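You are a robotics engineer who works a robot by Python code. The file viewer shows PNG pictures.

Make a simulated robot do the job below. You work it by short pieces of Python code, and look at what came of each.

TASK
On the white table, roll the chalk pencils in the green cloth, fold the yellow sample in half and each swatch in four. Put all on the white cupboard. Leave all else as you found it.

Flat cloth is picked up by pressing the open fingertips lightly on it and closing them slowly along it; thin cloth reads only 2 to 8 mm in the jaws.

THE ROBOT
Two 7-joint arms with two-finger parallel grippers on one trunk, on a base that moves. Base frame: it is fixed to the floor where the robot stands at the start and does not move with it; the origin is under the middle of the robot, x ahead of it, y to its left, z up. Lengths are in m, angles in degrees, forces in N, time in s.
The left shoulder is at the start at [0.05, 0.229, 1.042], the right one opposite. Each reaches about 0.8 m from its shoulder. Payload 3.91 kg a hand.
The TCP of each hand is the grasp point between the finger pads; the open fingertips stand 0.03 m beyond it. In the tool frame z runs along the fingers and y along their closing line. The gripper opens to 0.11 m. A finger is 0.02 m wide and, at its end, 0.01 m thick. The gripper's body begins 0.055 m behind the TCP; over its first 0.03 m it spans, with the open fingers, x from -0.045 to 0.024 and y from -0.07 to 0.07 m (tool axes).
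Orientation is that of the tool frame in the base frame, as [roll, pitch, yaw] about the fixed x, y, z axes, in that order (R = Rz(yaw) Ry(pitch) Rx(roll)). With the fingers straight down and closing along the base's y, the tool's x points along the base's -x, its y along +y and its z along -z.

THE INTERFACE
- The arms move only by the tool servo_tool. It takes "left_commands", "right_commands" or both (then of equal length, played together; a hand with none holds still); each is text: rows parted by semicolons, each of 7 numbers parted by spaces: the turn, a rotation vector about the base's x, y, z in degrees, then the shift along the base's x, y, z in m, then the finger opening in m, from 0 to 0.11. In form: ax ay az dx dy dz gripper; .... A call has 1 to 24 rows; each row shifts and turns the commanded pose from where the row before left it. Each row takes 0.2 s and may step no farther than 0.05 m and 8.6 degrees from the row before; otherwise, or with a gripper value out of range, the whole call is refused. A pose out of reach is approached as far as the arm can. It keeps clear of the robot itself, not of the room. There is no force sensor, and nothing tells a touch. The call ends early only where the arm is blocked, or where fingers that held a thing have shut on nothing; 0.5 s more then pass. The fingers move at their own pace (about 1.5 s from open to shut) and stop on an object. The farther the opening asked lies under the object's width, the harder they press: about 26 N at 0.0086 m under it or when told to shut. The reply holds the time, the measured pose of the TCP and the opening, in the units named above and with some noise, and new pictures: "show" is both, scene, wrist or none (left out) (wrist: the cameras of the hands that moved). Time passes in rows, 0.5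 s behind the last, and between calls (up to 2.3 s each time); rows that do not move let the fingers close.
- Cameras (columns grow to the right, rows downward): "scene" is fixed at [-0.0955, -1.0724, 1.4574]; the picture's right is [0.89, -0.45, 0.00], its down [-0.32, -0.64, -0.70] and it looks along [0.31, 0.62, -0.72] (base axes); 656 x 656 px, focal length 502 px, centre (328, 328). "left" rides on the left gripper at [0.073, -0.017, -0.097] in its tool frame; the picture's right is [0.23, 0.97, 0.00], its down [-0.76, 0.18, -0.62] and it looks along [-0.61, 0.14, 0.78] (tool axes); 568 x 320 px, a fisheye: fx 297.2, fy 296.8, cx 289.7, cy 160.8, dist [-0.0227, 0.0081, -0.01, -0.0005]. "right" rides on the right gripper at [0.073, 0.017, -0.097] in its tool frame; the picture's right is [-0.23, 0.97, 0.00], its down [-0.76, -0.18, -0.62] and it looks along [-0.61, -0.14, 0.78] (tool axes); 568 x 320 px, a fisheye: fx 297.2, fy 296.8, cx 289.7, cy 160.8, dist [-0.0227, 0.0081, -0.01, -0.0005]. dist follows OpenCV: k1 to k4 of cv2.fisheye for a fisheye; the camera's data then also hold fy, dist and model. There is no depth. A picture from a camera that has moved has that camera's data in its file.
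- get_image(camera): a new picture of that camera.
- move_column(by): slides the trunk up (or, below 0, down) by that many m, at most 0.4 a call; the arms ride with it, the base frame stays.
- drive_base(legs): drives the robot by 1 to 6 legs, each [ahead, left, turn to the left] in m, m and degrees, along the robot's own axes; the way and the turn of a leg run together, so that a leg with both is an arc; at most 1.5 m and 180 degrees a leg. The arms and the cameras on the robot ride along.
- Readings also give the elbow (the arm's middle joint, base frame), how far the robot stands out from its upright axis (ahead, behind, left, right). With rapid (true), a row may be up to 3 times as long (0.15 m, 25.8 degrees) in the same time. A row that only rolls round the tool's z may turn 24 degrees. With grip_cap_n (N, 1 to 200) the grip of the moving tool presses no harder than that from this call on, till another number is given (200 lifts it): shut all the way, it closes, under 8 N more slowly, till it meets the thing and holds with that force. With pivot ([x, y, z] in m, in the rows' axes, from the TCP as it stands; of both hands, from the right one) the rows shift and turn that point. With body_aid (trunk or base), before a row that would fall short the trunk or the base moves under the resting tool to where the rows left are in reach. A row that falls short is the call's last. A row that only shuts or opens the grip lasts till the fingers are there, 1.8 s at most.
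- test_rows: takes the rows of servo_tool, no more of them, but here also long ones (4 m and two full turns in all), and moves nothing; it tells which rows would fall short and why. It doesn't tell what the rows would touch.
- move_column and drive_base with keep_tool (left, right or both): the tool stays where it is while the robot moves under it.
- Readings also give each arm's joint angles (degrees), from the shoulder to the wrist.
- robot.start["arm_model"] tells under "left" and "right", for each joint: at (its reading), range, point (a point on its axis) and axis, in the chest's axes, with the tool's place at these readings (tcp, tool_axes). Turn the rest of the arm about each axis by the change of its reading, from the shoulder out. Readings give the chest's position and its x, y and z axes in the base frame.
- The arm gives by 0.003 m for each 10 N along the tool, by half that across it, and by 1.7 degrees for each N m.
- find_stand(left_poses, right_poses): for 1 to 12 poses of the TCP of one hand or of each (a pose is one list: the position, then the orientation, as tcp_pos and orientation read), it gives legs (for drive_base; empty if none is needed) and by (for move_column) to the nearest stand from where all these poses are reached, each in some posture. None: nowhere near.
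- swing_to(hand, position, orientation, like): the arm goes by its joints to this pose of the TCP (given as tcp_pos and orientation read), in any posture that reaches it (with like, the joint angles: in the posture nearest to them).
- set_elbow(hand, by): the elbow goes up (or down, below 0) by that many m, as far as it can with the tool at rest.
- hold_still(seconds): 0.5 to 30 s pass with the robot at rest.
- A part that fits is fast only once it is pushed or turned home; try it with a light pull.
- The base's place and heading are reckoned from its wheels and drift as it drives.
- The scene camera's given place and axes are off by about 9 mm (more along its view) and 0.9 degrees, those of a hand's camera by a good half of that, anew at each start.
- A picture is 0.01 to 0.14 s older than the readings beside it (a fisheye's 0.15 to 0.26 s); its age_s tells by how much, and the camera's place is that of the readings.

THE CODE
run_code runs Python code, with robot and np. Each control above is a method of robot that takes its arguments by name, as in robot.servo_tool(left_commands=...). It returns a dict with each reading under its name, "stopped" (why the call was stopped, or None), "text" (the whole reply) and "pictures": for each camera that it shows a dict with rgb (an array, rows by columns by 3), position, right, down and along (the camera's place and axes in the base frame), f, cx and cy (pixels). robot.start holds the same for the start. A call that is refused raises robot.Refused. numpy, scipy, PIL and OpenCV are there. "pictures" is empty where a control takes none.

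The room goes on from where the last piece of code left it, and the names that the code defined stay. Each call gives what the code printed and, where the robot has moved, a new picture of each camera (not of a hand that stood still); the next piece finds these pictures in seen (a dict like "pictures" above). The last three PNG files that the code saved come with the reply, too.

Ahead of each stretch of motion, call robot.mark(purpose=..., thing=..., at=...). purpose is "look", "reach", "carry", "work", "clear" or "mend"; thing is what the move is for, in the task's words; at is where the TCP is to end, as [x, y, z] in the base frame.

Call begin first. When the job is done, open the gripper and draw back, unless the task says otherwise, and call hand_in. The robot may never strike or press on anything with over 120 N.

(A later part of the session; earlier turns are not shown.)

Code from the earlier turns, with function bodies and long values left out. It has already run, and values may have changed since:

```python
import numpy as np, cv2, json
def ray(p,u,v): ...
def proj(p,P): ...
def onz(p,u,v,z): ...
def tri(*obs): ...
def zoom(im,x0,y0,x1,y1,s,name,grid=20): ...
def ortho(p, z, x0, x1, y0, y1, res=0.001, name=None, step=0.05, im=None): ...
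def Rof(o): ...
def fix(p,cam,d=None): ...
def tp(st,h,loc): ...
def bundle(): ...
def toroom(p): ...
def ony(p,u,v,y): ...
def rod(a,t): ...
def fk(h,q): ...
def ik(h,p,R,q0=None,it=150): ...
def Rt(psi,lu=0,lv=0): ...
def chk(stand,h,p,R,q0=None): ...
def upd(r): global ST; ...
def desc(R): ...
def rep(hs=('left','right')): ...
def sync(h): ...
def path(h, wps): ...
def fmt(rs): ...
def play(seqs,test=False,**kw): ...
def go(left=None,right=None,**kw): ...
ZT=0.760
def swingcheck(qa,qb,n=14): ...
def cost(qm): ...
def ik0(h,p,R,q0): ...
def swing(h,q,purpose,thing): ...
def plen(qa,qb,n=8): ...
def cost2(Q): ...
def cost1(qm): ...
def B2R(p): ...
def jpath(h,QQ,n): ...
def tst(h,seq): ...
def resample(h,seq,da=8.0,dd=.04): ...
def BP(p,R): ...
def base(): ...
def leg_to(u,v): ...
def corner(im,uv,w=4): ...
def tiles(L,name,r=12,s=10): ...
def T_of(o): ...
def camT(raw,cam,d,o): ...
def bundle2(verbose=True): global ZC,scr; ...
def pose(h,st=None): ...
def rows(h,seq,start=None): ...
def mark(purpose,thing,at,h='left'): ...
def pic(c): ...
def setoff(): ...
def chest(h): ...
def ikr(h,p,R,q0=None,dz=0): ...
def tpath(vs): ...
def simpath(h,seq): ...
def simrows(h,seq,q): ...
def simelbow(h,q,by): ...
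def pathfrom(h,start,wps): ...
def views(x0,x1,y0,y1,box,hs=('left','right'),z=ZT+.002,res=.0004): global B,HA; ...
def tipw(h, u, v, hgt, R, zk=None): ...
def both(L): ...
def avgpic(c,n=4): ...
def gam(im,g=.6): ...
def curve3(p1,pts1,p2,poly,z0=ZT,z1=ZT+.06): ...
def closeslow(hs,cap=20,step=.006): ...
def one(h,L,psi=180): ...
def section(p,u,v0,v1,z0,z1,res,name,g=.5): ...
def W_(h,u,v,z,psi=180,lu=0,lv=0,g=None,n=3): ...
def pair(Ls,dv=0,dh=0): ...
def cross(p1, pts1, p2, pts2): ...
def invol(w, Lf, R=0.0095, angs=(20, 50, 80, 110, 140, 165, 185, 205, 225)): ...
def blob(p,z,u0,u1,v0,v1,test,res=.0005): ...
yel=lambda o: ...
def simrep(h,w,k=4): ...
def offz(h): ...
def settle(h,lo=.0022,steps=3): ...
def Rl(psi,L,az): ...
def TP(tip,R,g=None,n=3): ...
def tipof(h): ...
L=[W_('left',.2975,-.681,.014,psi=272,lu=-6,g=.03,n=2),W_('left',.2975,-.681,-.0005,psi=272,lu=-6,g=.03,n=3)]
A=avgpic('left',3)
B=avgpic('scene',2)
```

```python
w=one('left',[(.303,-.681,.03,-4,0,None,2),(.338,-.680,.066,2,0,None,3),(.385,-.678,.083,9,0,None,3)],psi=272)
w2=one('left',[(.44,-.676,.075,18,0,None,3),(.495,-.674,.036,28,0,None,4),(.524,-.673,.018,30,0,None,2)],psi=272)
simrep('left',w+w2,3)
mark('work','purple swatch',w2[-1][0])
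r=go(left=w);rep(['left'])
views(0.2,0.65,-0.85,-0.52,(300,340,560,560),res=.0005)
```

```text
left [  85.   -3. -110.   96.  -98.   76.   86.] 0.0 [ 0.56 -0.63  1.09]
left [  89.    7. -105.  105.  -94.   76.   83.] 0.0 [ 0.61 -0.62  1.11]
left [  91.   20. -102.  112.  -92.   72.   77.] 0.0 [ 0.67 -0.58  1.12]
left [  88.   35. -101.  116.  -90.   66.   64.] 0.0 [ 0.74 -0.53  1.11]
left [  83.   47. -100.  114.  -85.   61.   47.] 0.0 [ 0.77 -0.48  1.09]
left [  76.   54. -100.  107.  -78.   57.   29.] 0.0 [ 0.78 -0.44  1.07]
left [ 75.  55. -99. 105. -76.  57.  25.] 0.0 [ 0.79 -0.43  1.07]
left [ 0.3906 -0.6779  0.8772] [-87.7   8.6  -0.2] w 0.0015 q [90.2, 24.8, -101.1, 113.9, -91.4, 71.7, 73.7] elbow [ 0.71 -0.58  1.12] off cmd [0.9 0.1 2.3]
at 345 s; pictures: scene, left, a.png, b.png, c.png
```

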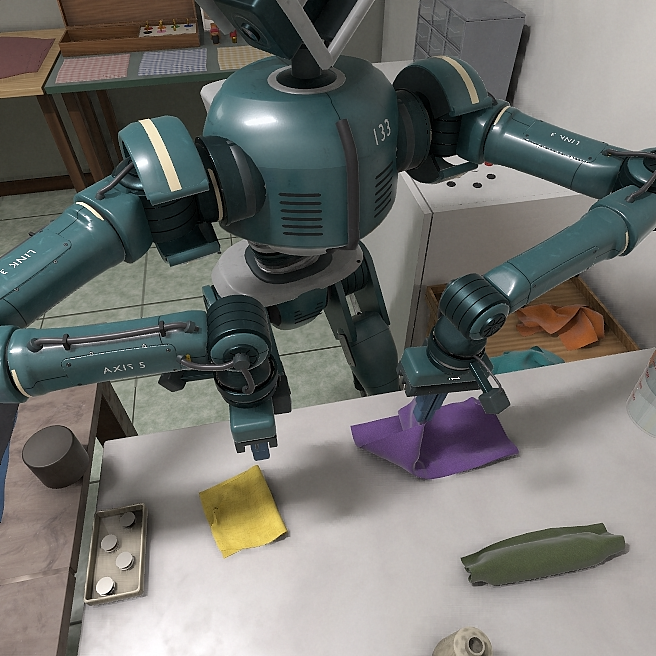

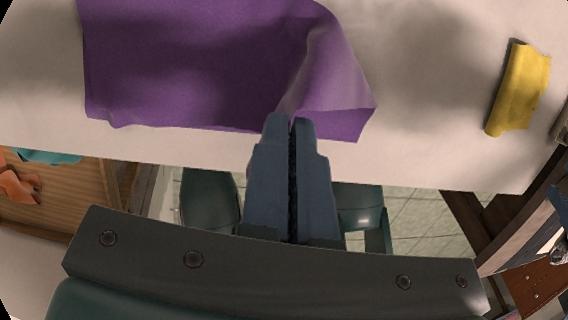

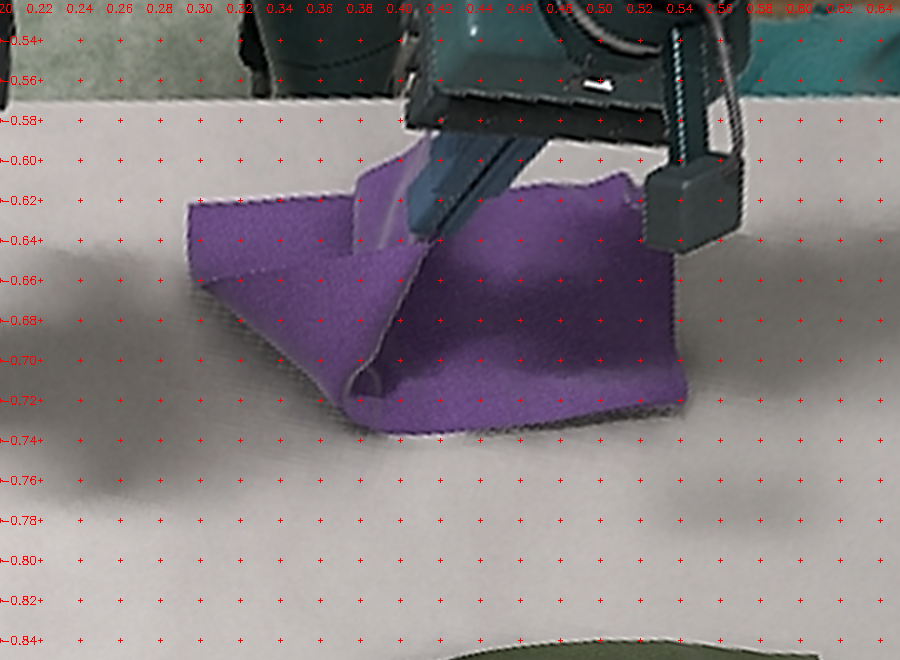

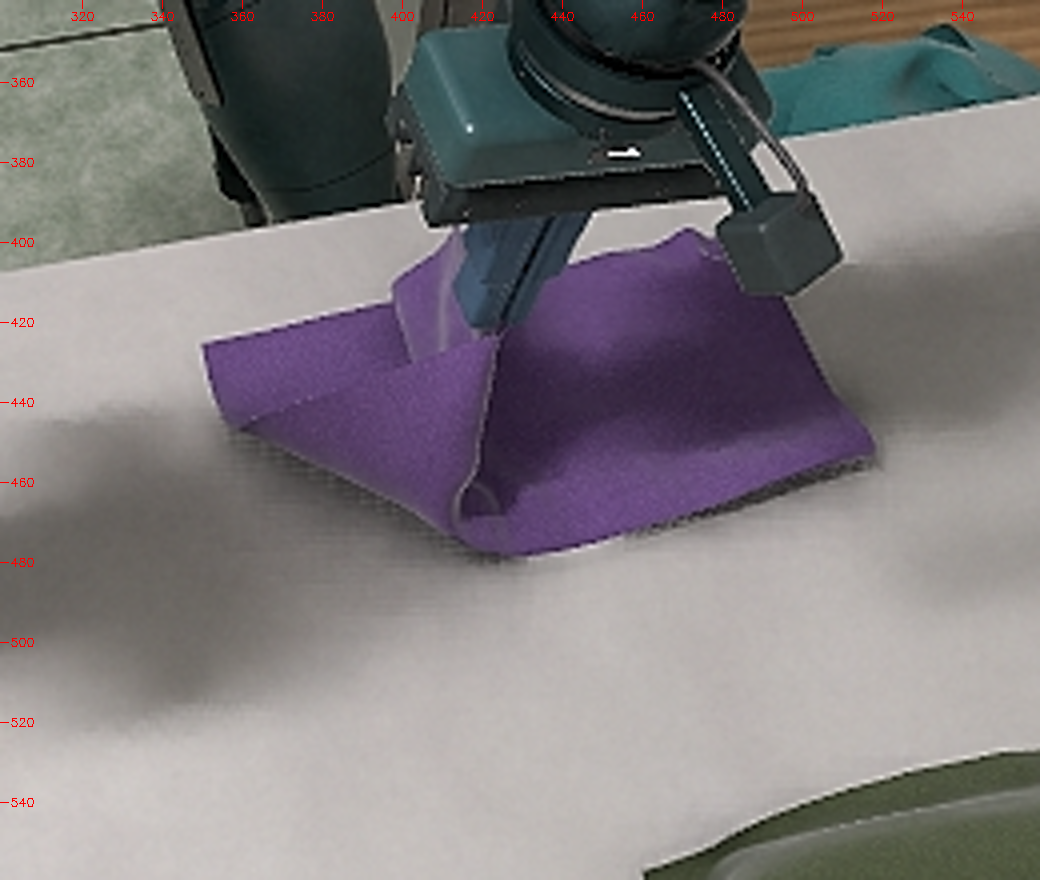

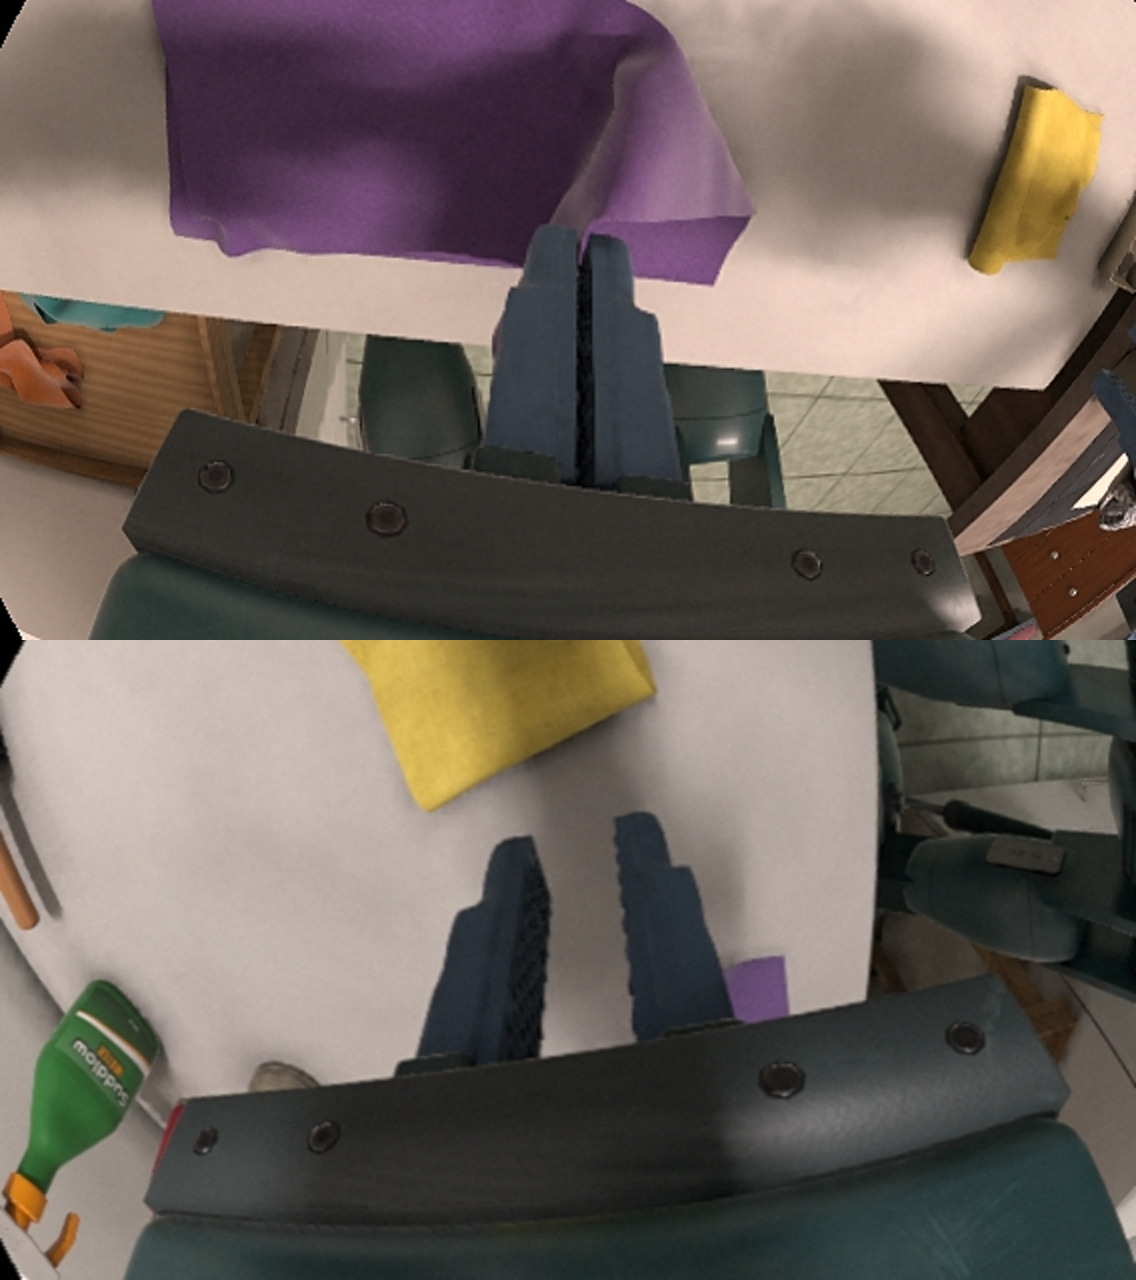

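```python
w=one('left',[(.338,-.680,.062,0,0,None,3),(.305,-.681,.028,-6,0,None,3),(.294,-.681,.008,-6,0,None,2)],psi=272)
mark('mend','purple swatch',w[-1][0])
r=go(left=w);rep(['left'])
views(0.2,0.65,-0.85,-0.52,(300,340,560,560),res=.0005)
```

```text
left [ 0.2918 -0.6808  0.8022] [-87.9  -6.2  -0. ] w 0.0015 q [85.0, -4.4, -109.8, 94.8, -97.6, 77.3, 86.1] elbow [ 0.56 -0.64  1.09] off cmd [1.  0.2 2.1]
at 347 s; pictures: scene, left, a.png, b.png, c.png
```

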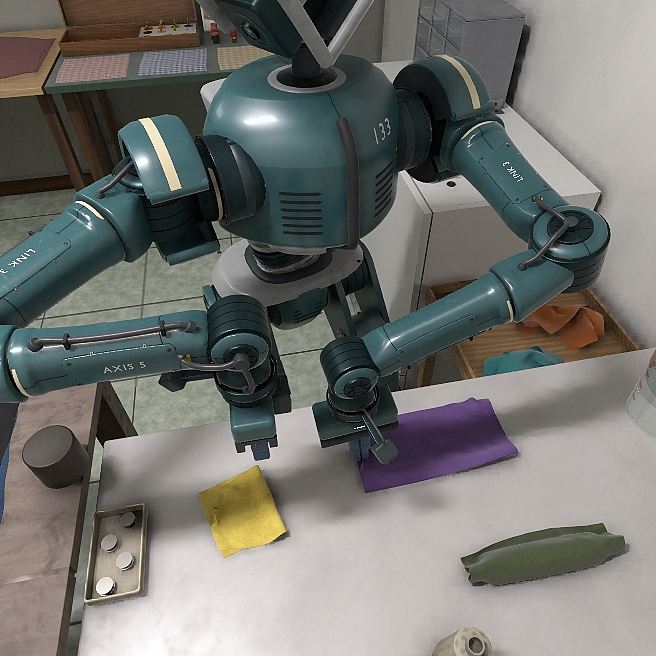

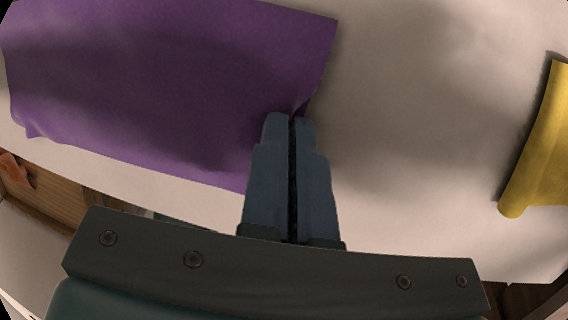

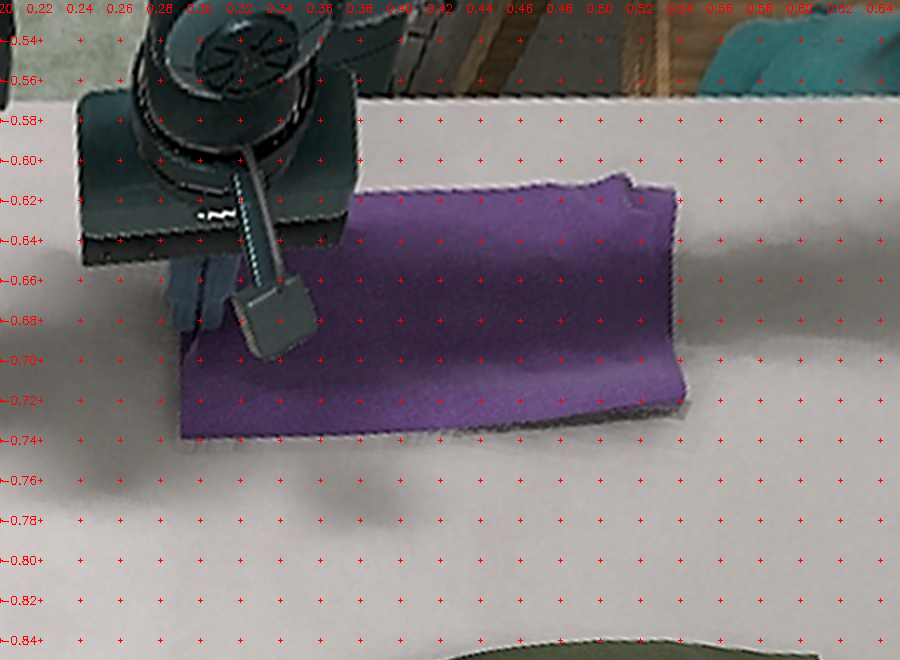

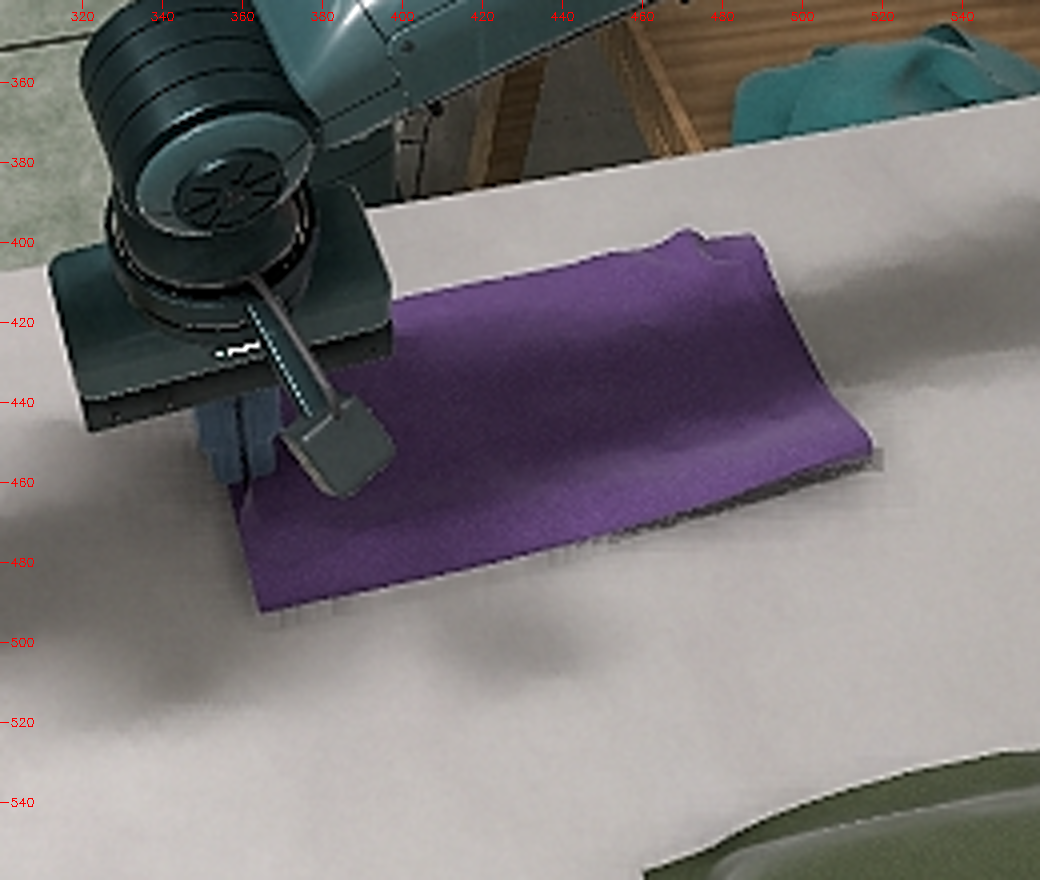

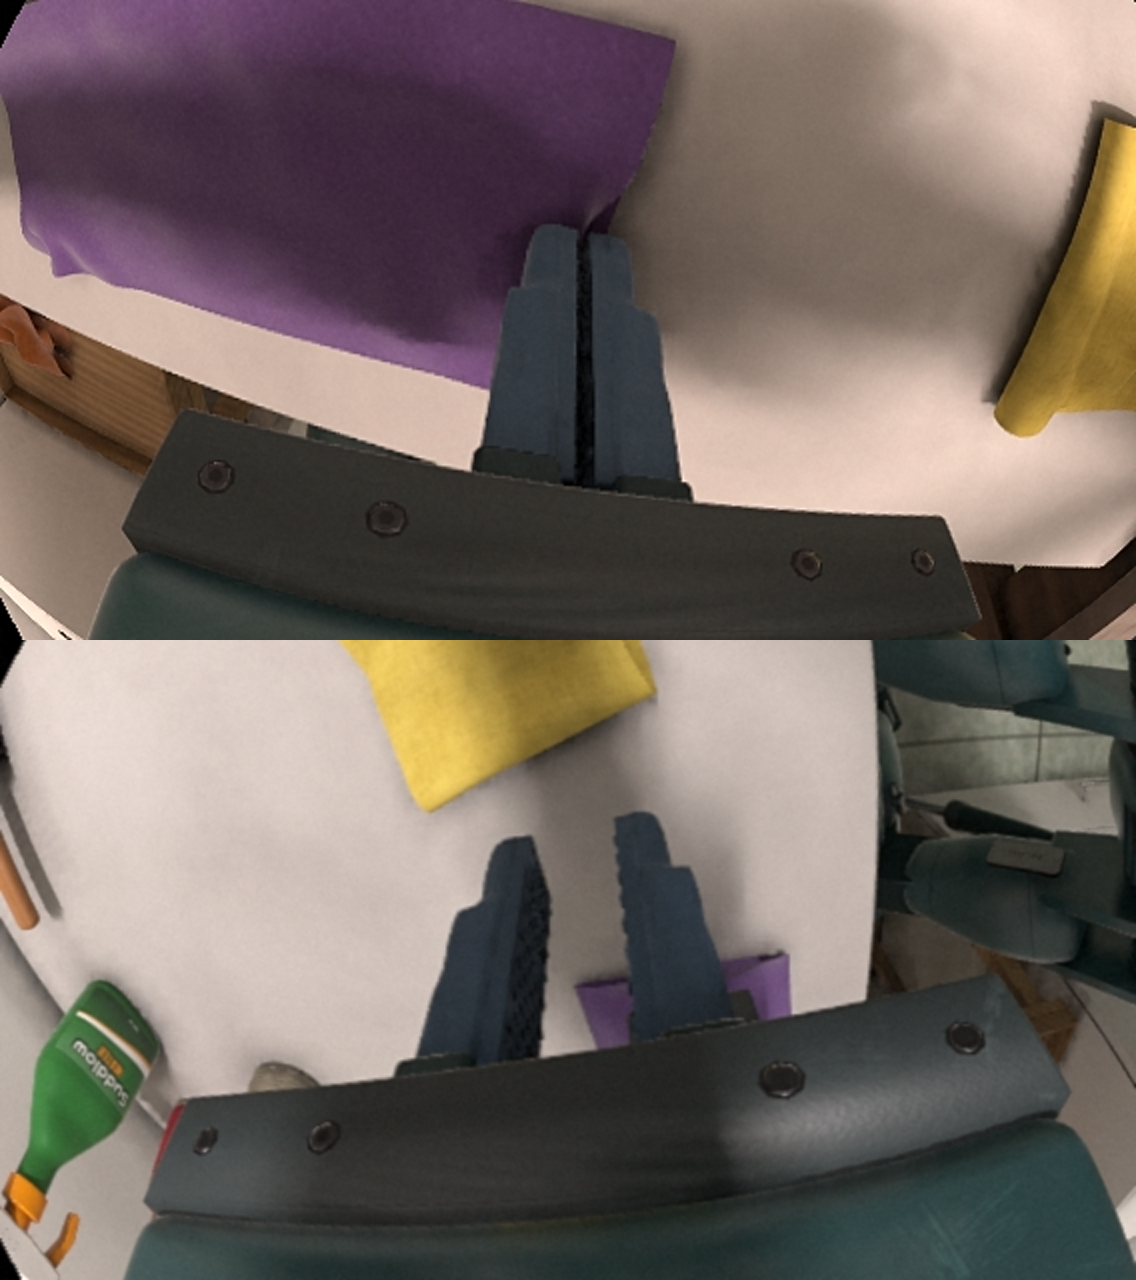

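```python
w=one('left',[(.296,-.681,.010,-5,0,.016,2),(.303,-.679,.020,-2,0,.032,2)],psi=272)
mark('reach','purple swatch',W_('left',.303,-.679,0,272,-2)[0])
r=go(left=w);rep(['left'])
L=pic('left');S=pic('scene')
ortho(L,ZT+.003,0.24,0.38,-0.76,-0.60,.0002,'a.png',0.01)
ortho(S,ZT+.003,0.24,0.38,-0.76,-0.60,.0002,'b.png',0.01)
zoom(L['rgb'],200,0,400,200,5,'c.png')
```

```text
left [ 0.3038 -0.6789  0.8138] [-87.8  -2.    0.2] w 0.0319 q [85.8, 0.8, -108.2, 99.7, -97.9, 74.8, 85.6] elbow [ 0.59 -0.64  1.09] off cmd [1.8 0.1 1.6]
at 349 s; pictures: scene, left, a.png, b.png, c.png
```

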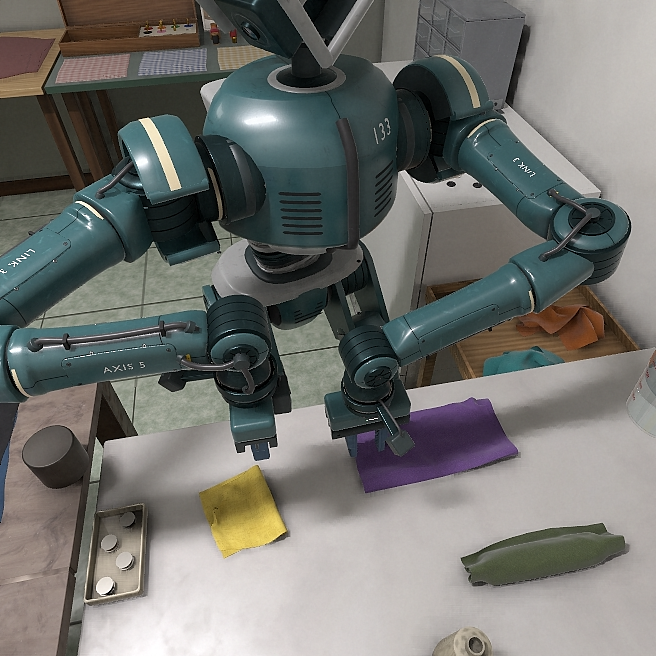

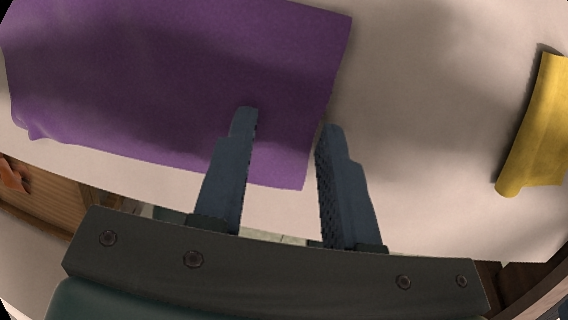

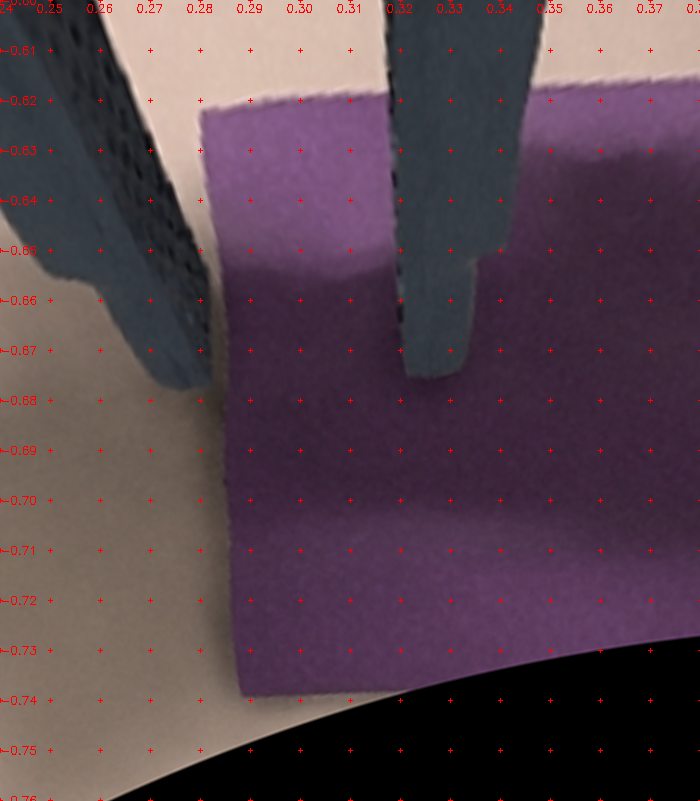

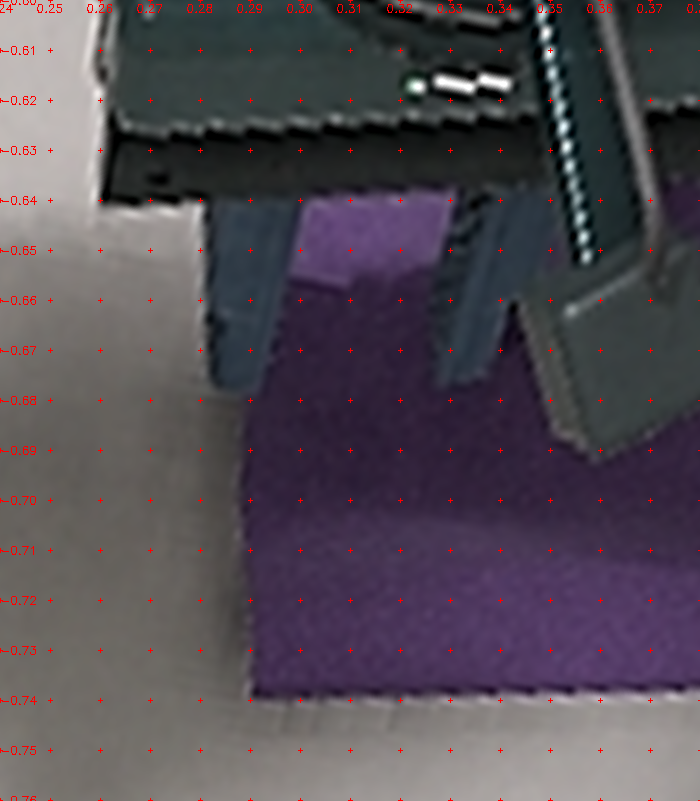

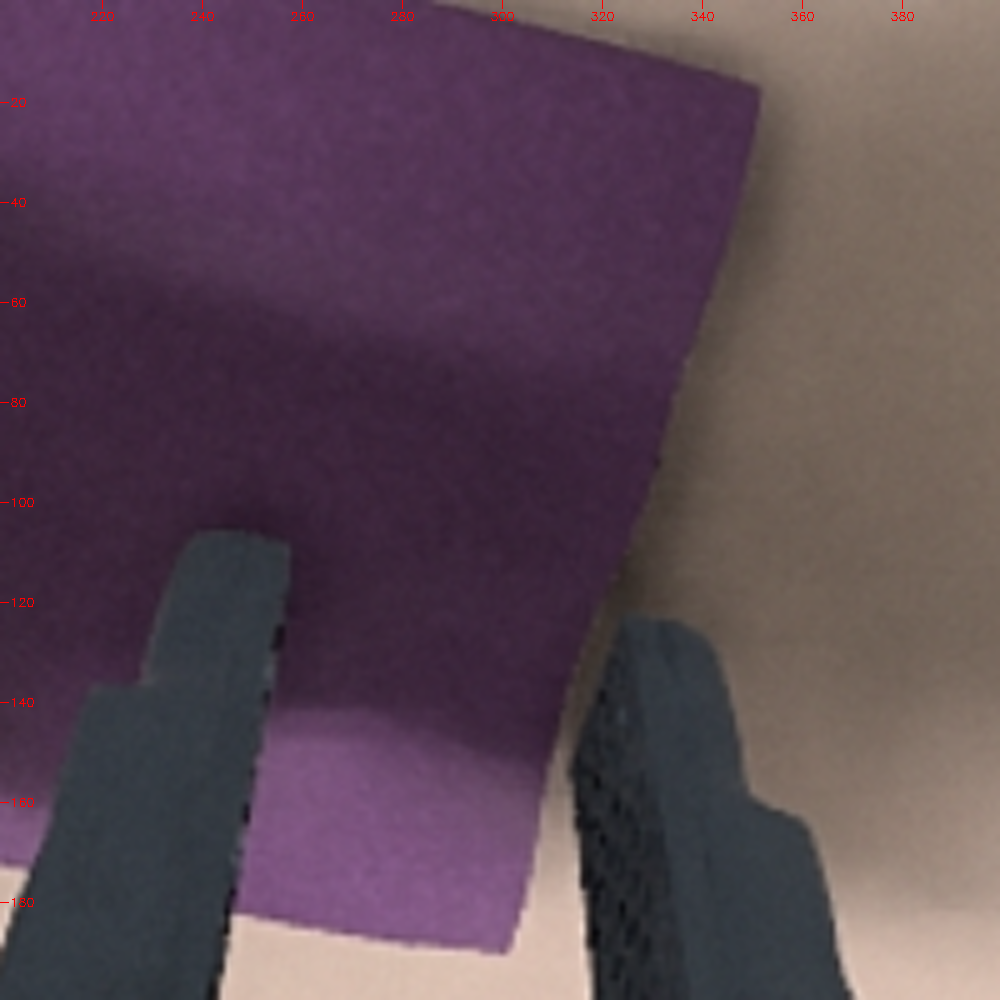

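```python
w=one('left',[(.3125,-.679,.010,0,0,.030,2),(.3125,-.679,.001,0,0,None,2)],psi=272)
mark('reach','purple swatch',w[-1][0])
r=go(left=w);rep(['left'])
print(offz('left'))
if offz('left')>0.0028:
    r=closeslow(['left'],cap=12);rep(['left'])
L=pic('left');S=pic('scene')
zoom(L['rgb'],200,0,400,200,5,'c.png');ortho(S,ZT+.003,0.2,0.65,-0.85,-0.52,.0005,'a.png',0.02)
```

```text
left [ 0.3139 -0.679   0.795 ] [-87.8  -0.2  -0.1] w 0.0289 q [83.7, 3.2, -109.6, 99.8, -100.0, 71.8, 84.1] elbow [ 0.6  -0.63  1.08] off cmd [ 1.4 -0.   1.8]
0.0017641924137561382
at 350 s; pictures: scene, left, c.png, a.png
```

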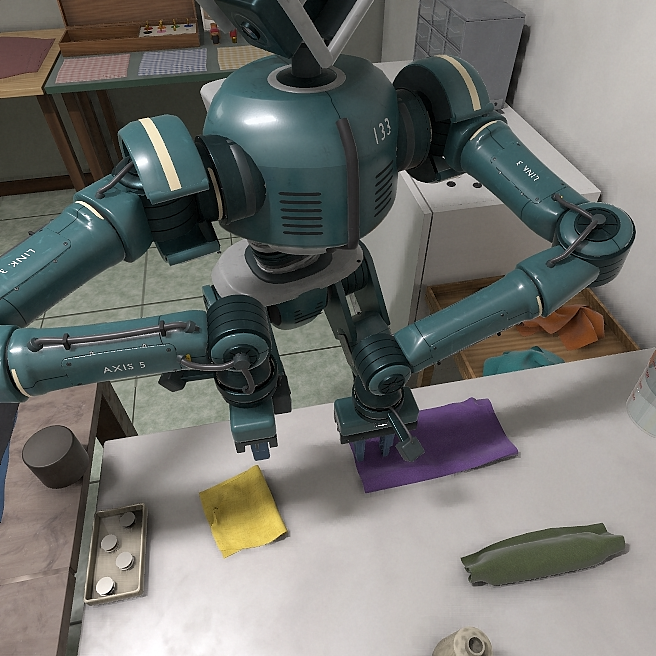

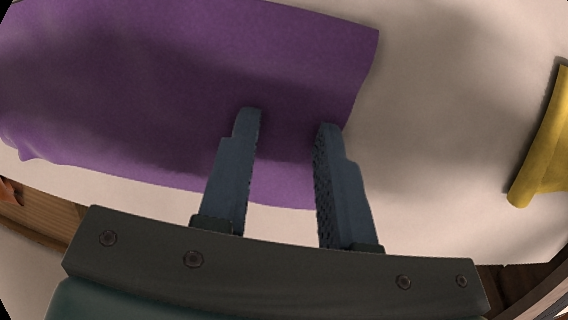

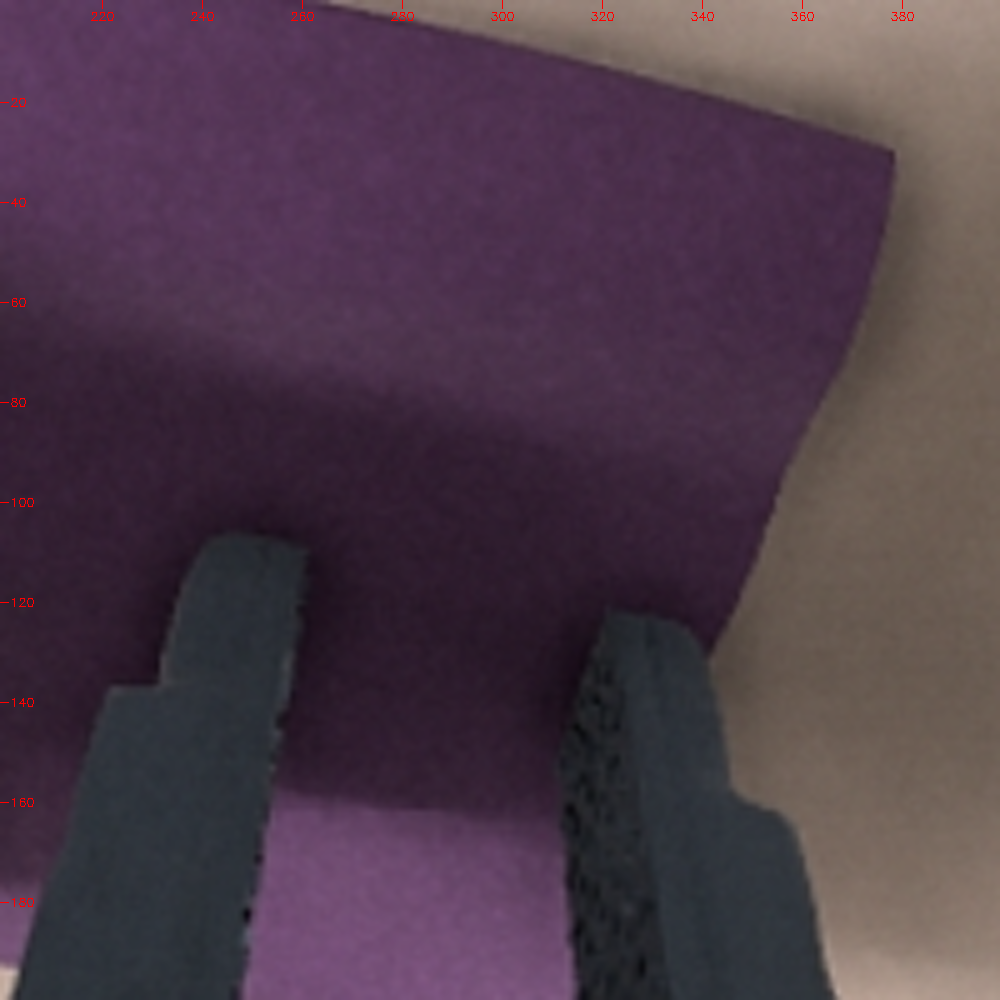

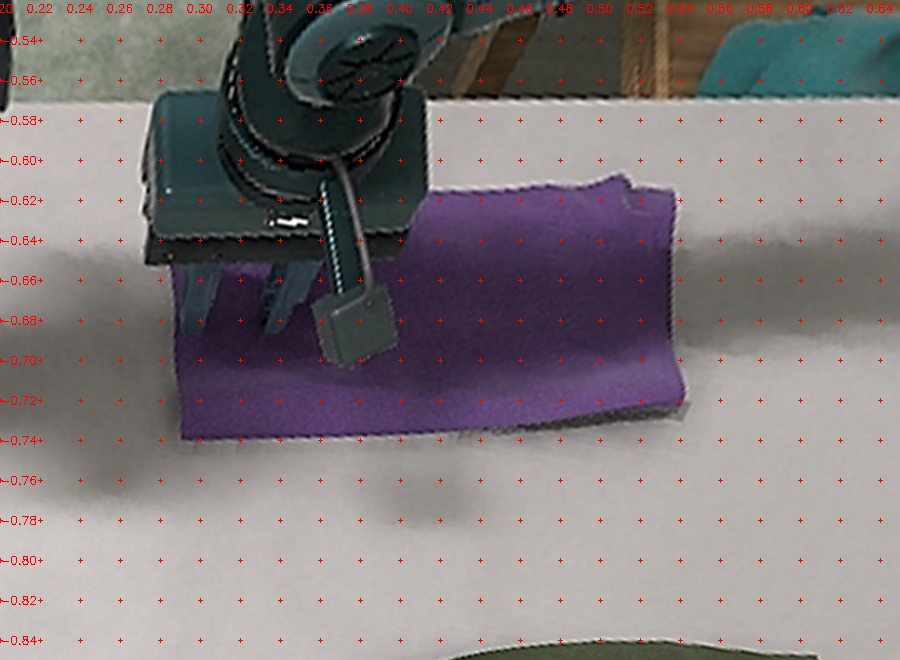

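```python
r=go(left=one('left',[(.3125,-.679,-.0025,0,0,None,1)],psi=272));rep(['left'])
if offz('left')<0.003:
    r=go(left=one('left',[(.3125,-.679,-.0045,0,0,None,1)],psi=272));rep(['left'])
if offz('left')>0.0028:
    r=closeslow(['left'],cap=12);rep(['left'])
L=pic('left');S=pic('scene')
zoom(L['rgb'],200,0,400,200,5,'c.png');ortho(S,ZT+.003,0.2,0.65,-0.85,-0.52,.0005,'a.png',0.02)
```

```text
left [ 0.3139 -0.6791  0.7947] [-87.8  -0.3  -0. ] w 0.0289 q [83.7, 3.1, -109.7, 99.7, -100.1, 71.9, 84.1] elbow [ 0.6  -0.63  1.08] off cmd [ 1.4 -0.1  5. ]
left [ 0.3141 -0.6795  0.7947] [-87.8  -0.2   0.2] w 0.0 q [83.7, 3.3, -109.6, 100.0, -100.4, 71.7, 84.3] elbow [ 0.6  -0.63  1.08] off cmd [ 1.6 -0.5  5. ]
at 353 s; pictures: scene, left, c.png, a.png
```

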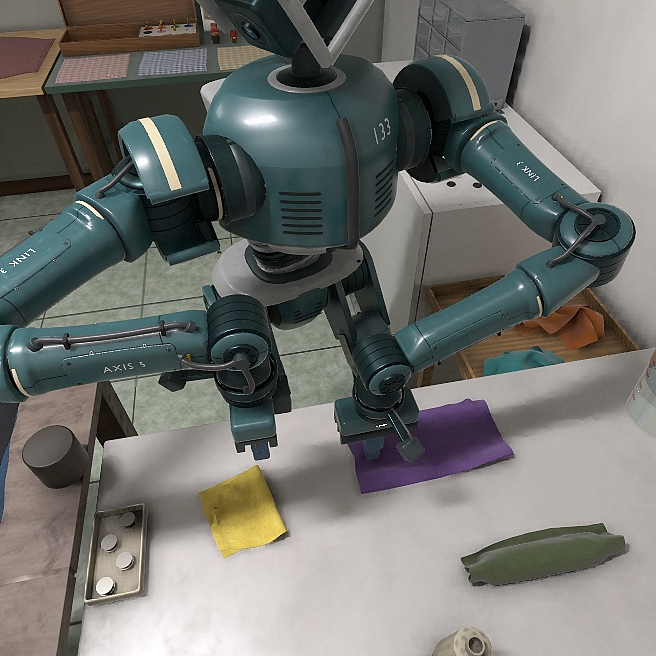

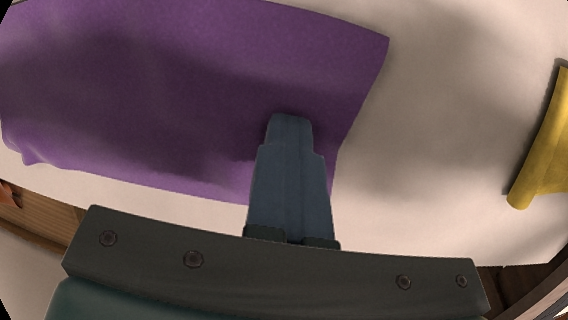

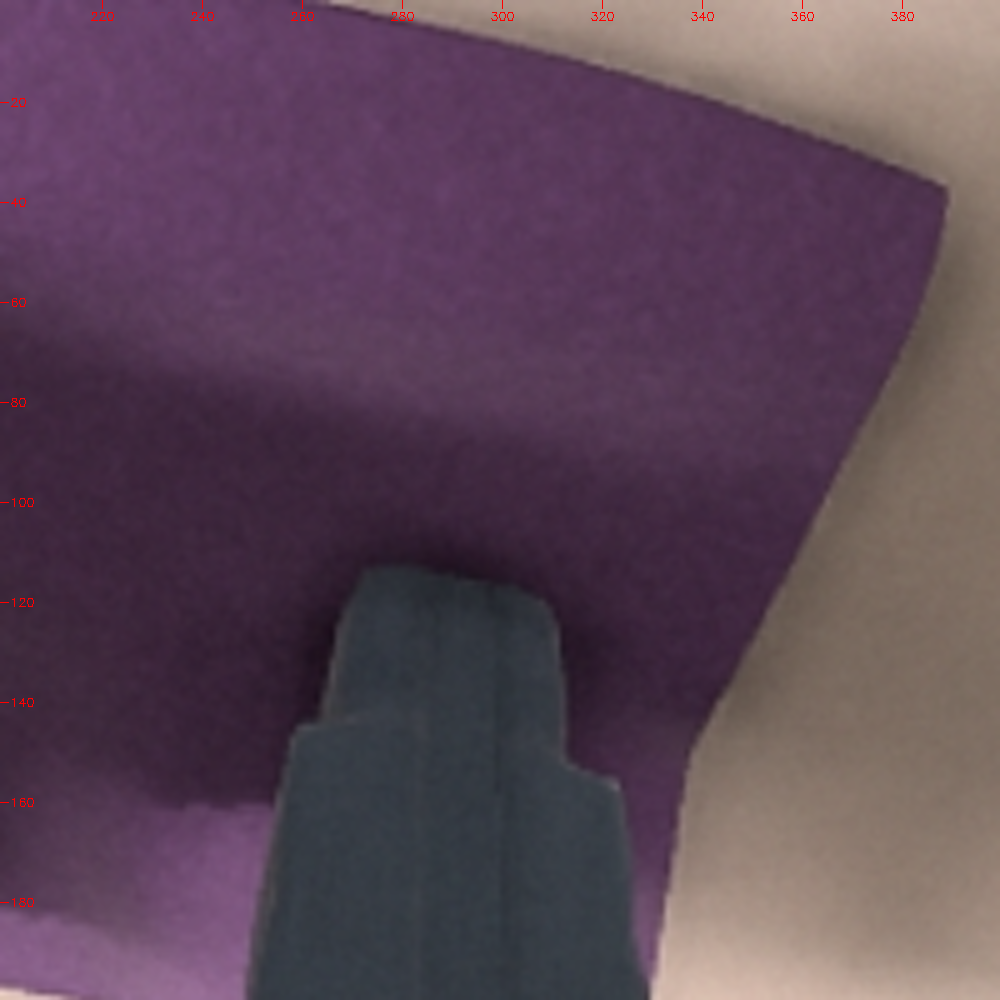

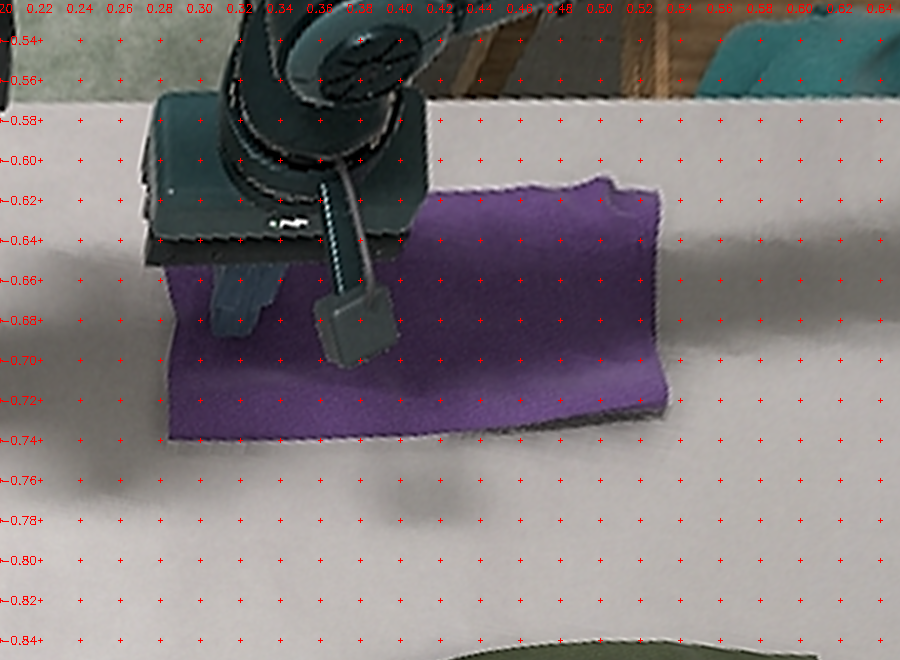

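```python
L=avgpic('left',6);S=avgpic('scene',6)
im=np.clip((L['rgb']/255.)**.6*255*1.15,0,255).astype(np.uint8)
ortho(L,ZT+.004,0.25,0.40,-0.76,-0.60,.00016,'a.png',0.01,im=im)
zoom(im,0,0,420,230,3,'b.png')
zoom(S['rgb'],180,380,540,580,4,'c.png')
```

```text
at 353 s; pictures: a.png, b.png, c.png
```

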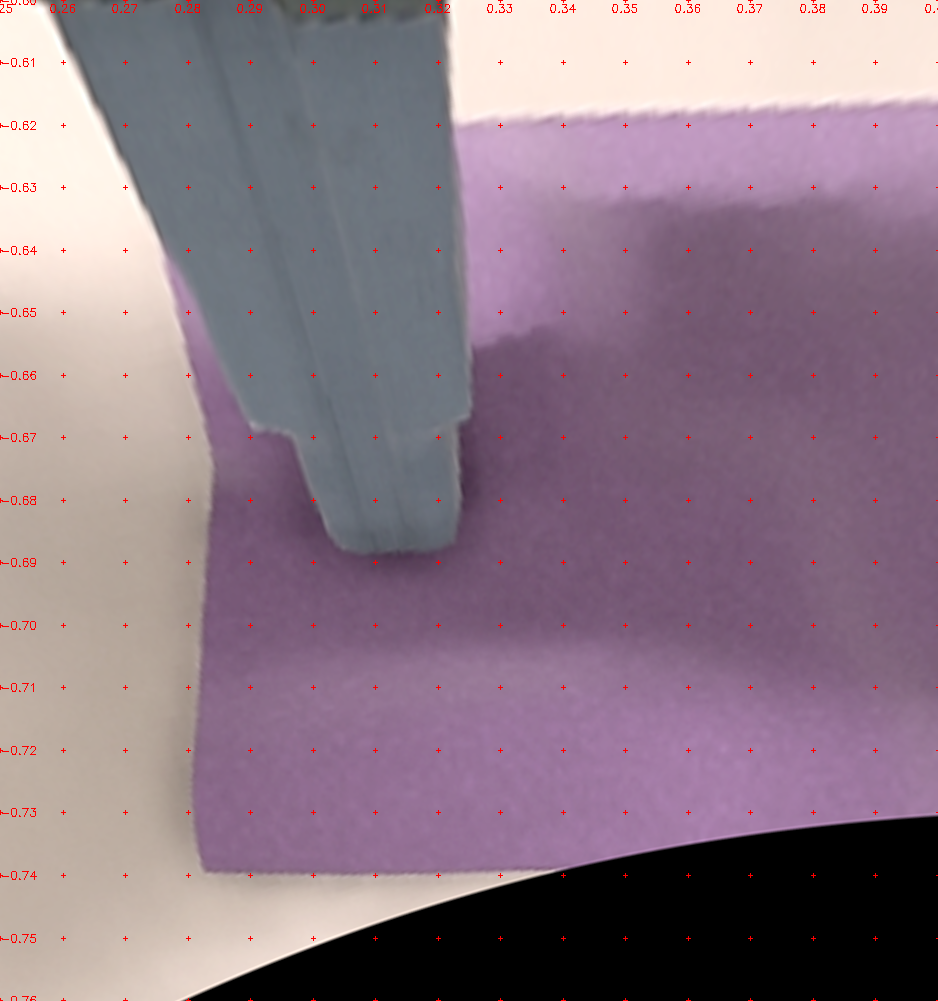

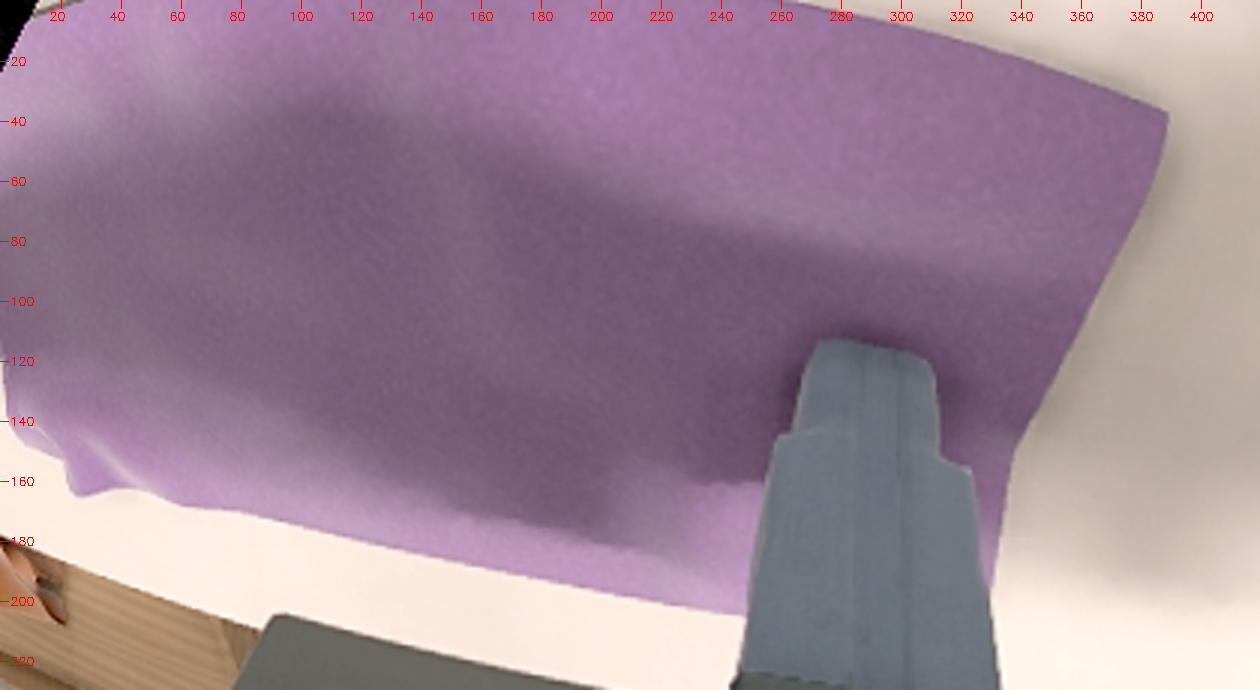

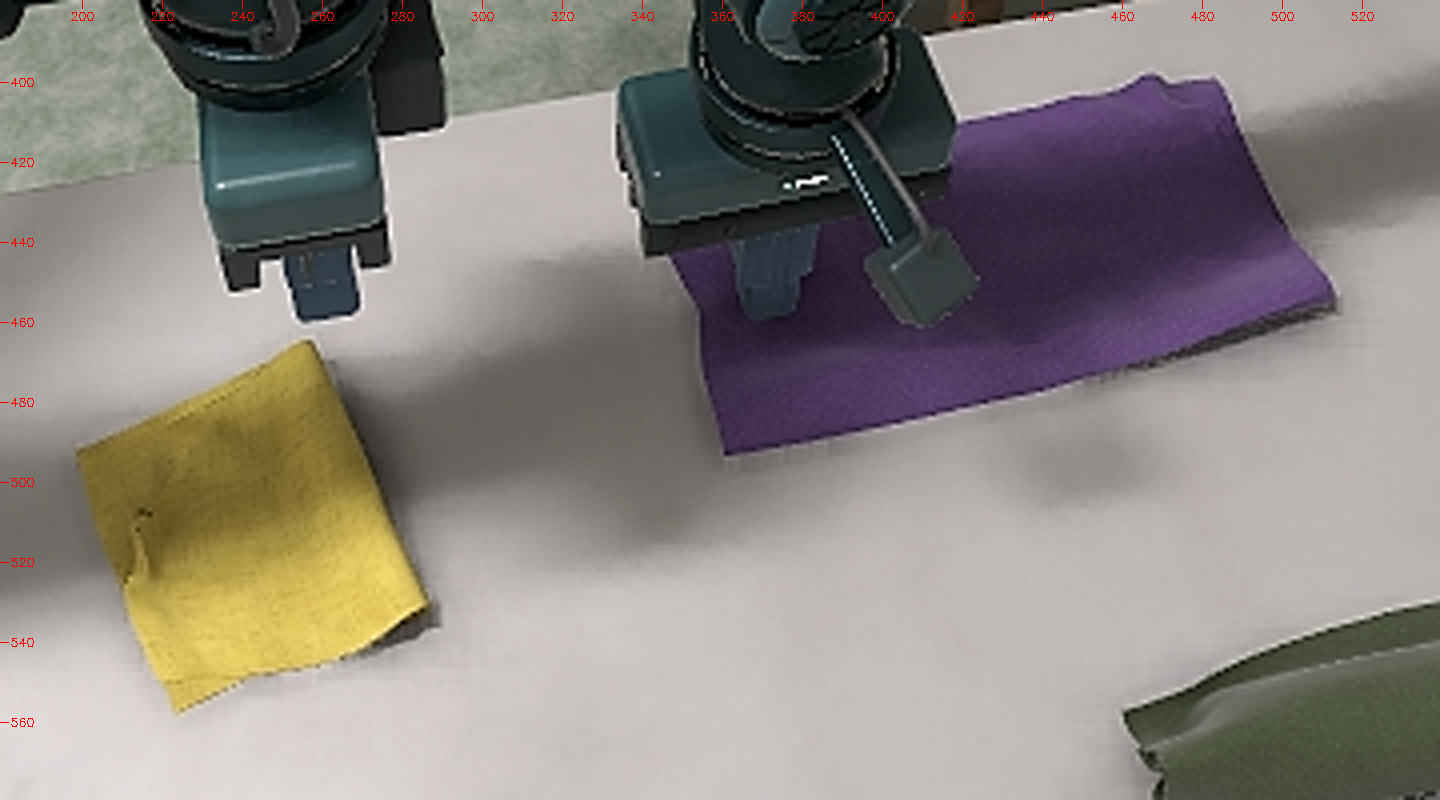

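```python
w=one('left',[(.316,-.679,.018,0,0,.008,2),(.36,-.678,.04,0,0,.05,3),(.404,-.677,.032,0,0,.096,4)],psi=272)
mark('reach','purple swatch',W_('left',.404,-.677,0,272)[0])
r=go(left=w);rep(['left'])
L=avgpic('left',3);S=avgpic('scene',3)
ortho(L,ZT+.004,0.25,0.57,-0.77,-0.58,.0003,'a.png',0.01,im=gam(L['rgb']))
ortho(S,ZT+.004,0.25,0.57,-0.77,-0.58,.0003,'b.png',0.01,im=gam(S['rgb']))
```

```text
left [ 0.4051 -0.6767  0.8256] [-87.8   0.    0. ] w 0.0961 q [88.4, 20.4, -108.8, 111.0, -98.7, 72.5, 77.0] elbow [ 0.69 -0.59  1.11] off cmd [1.1 0.3 1.4]
at 355 s; pictures: scene, left, a.png, b.png
```

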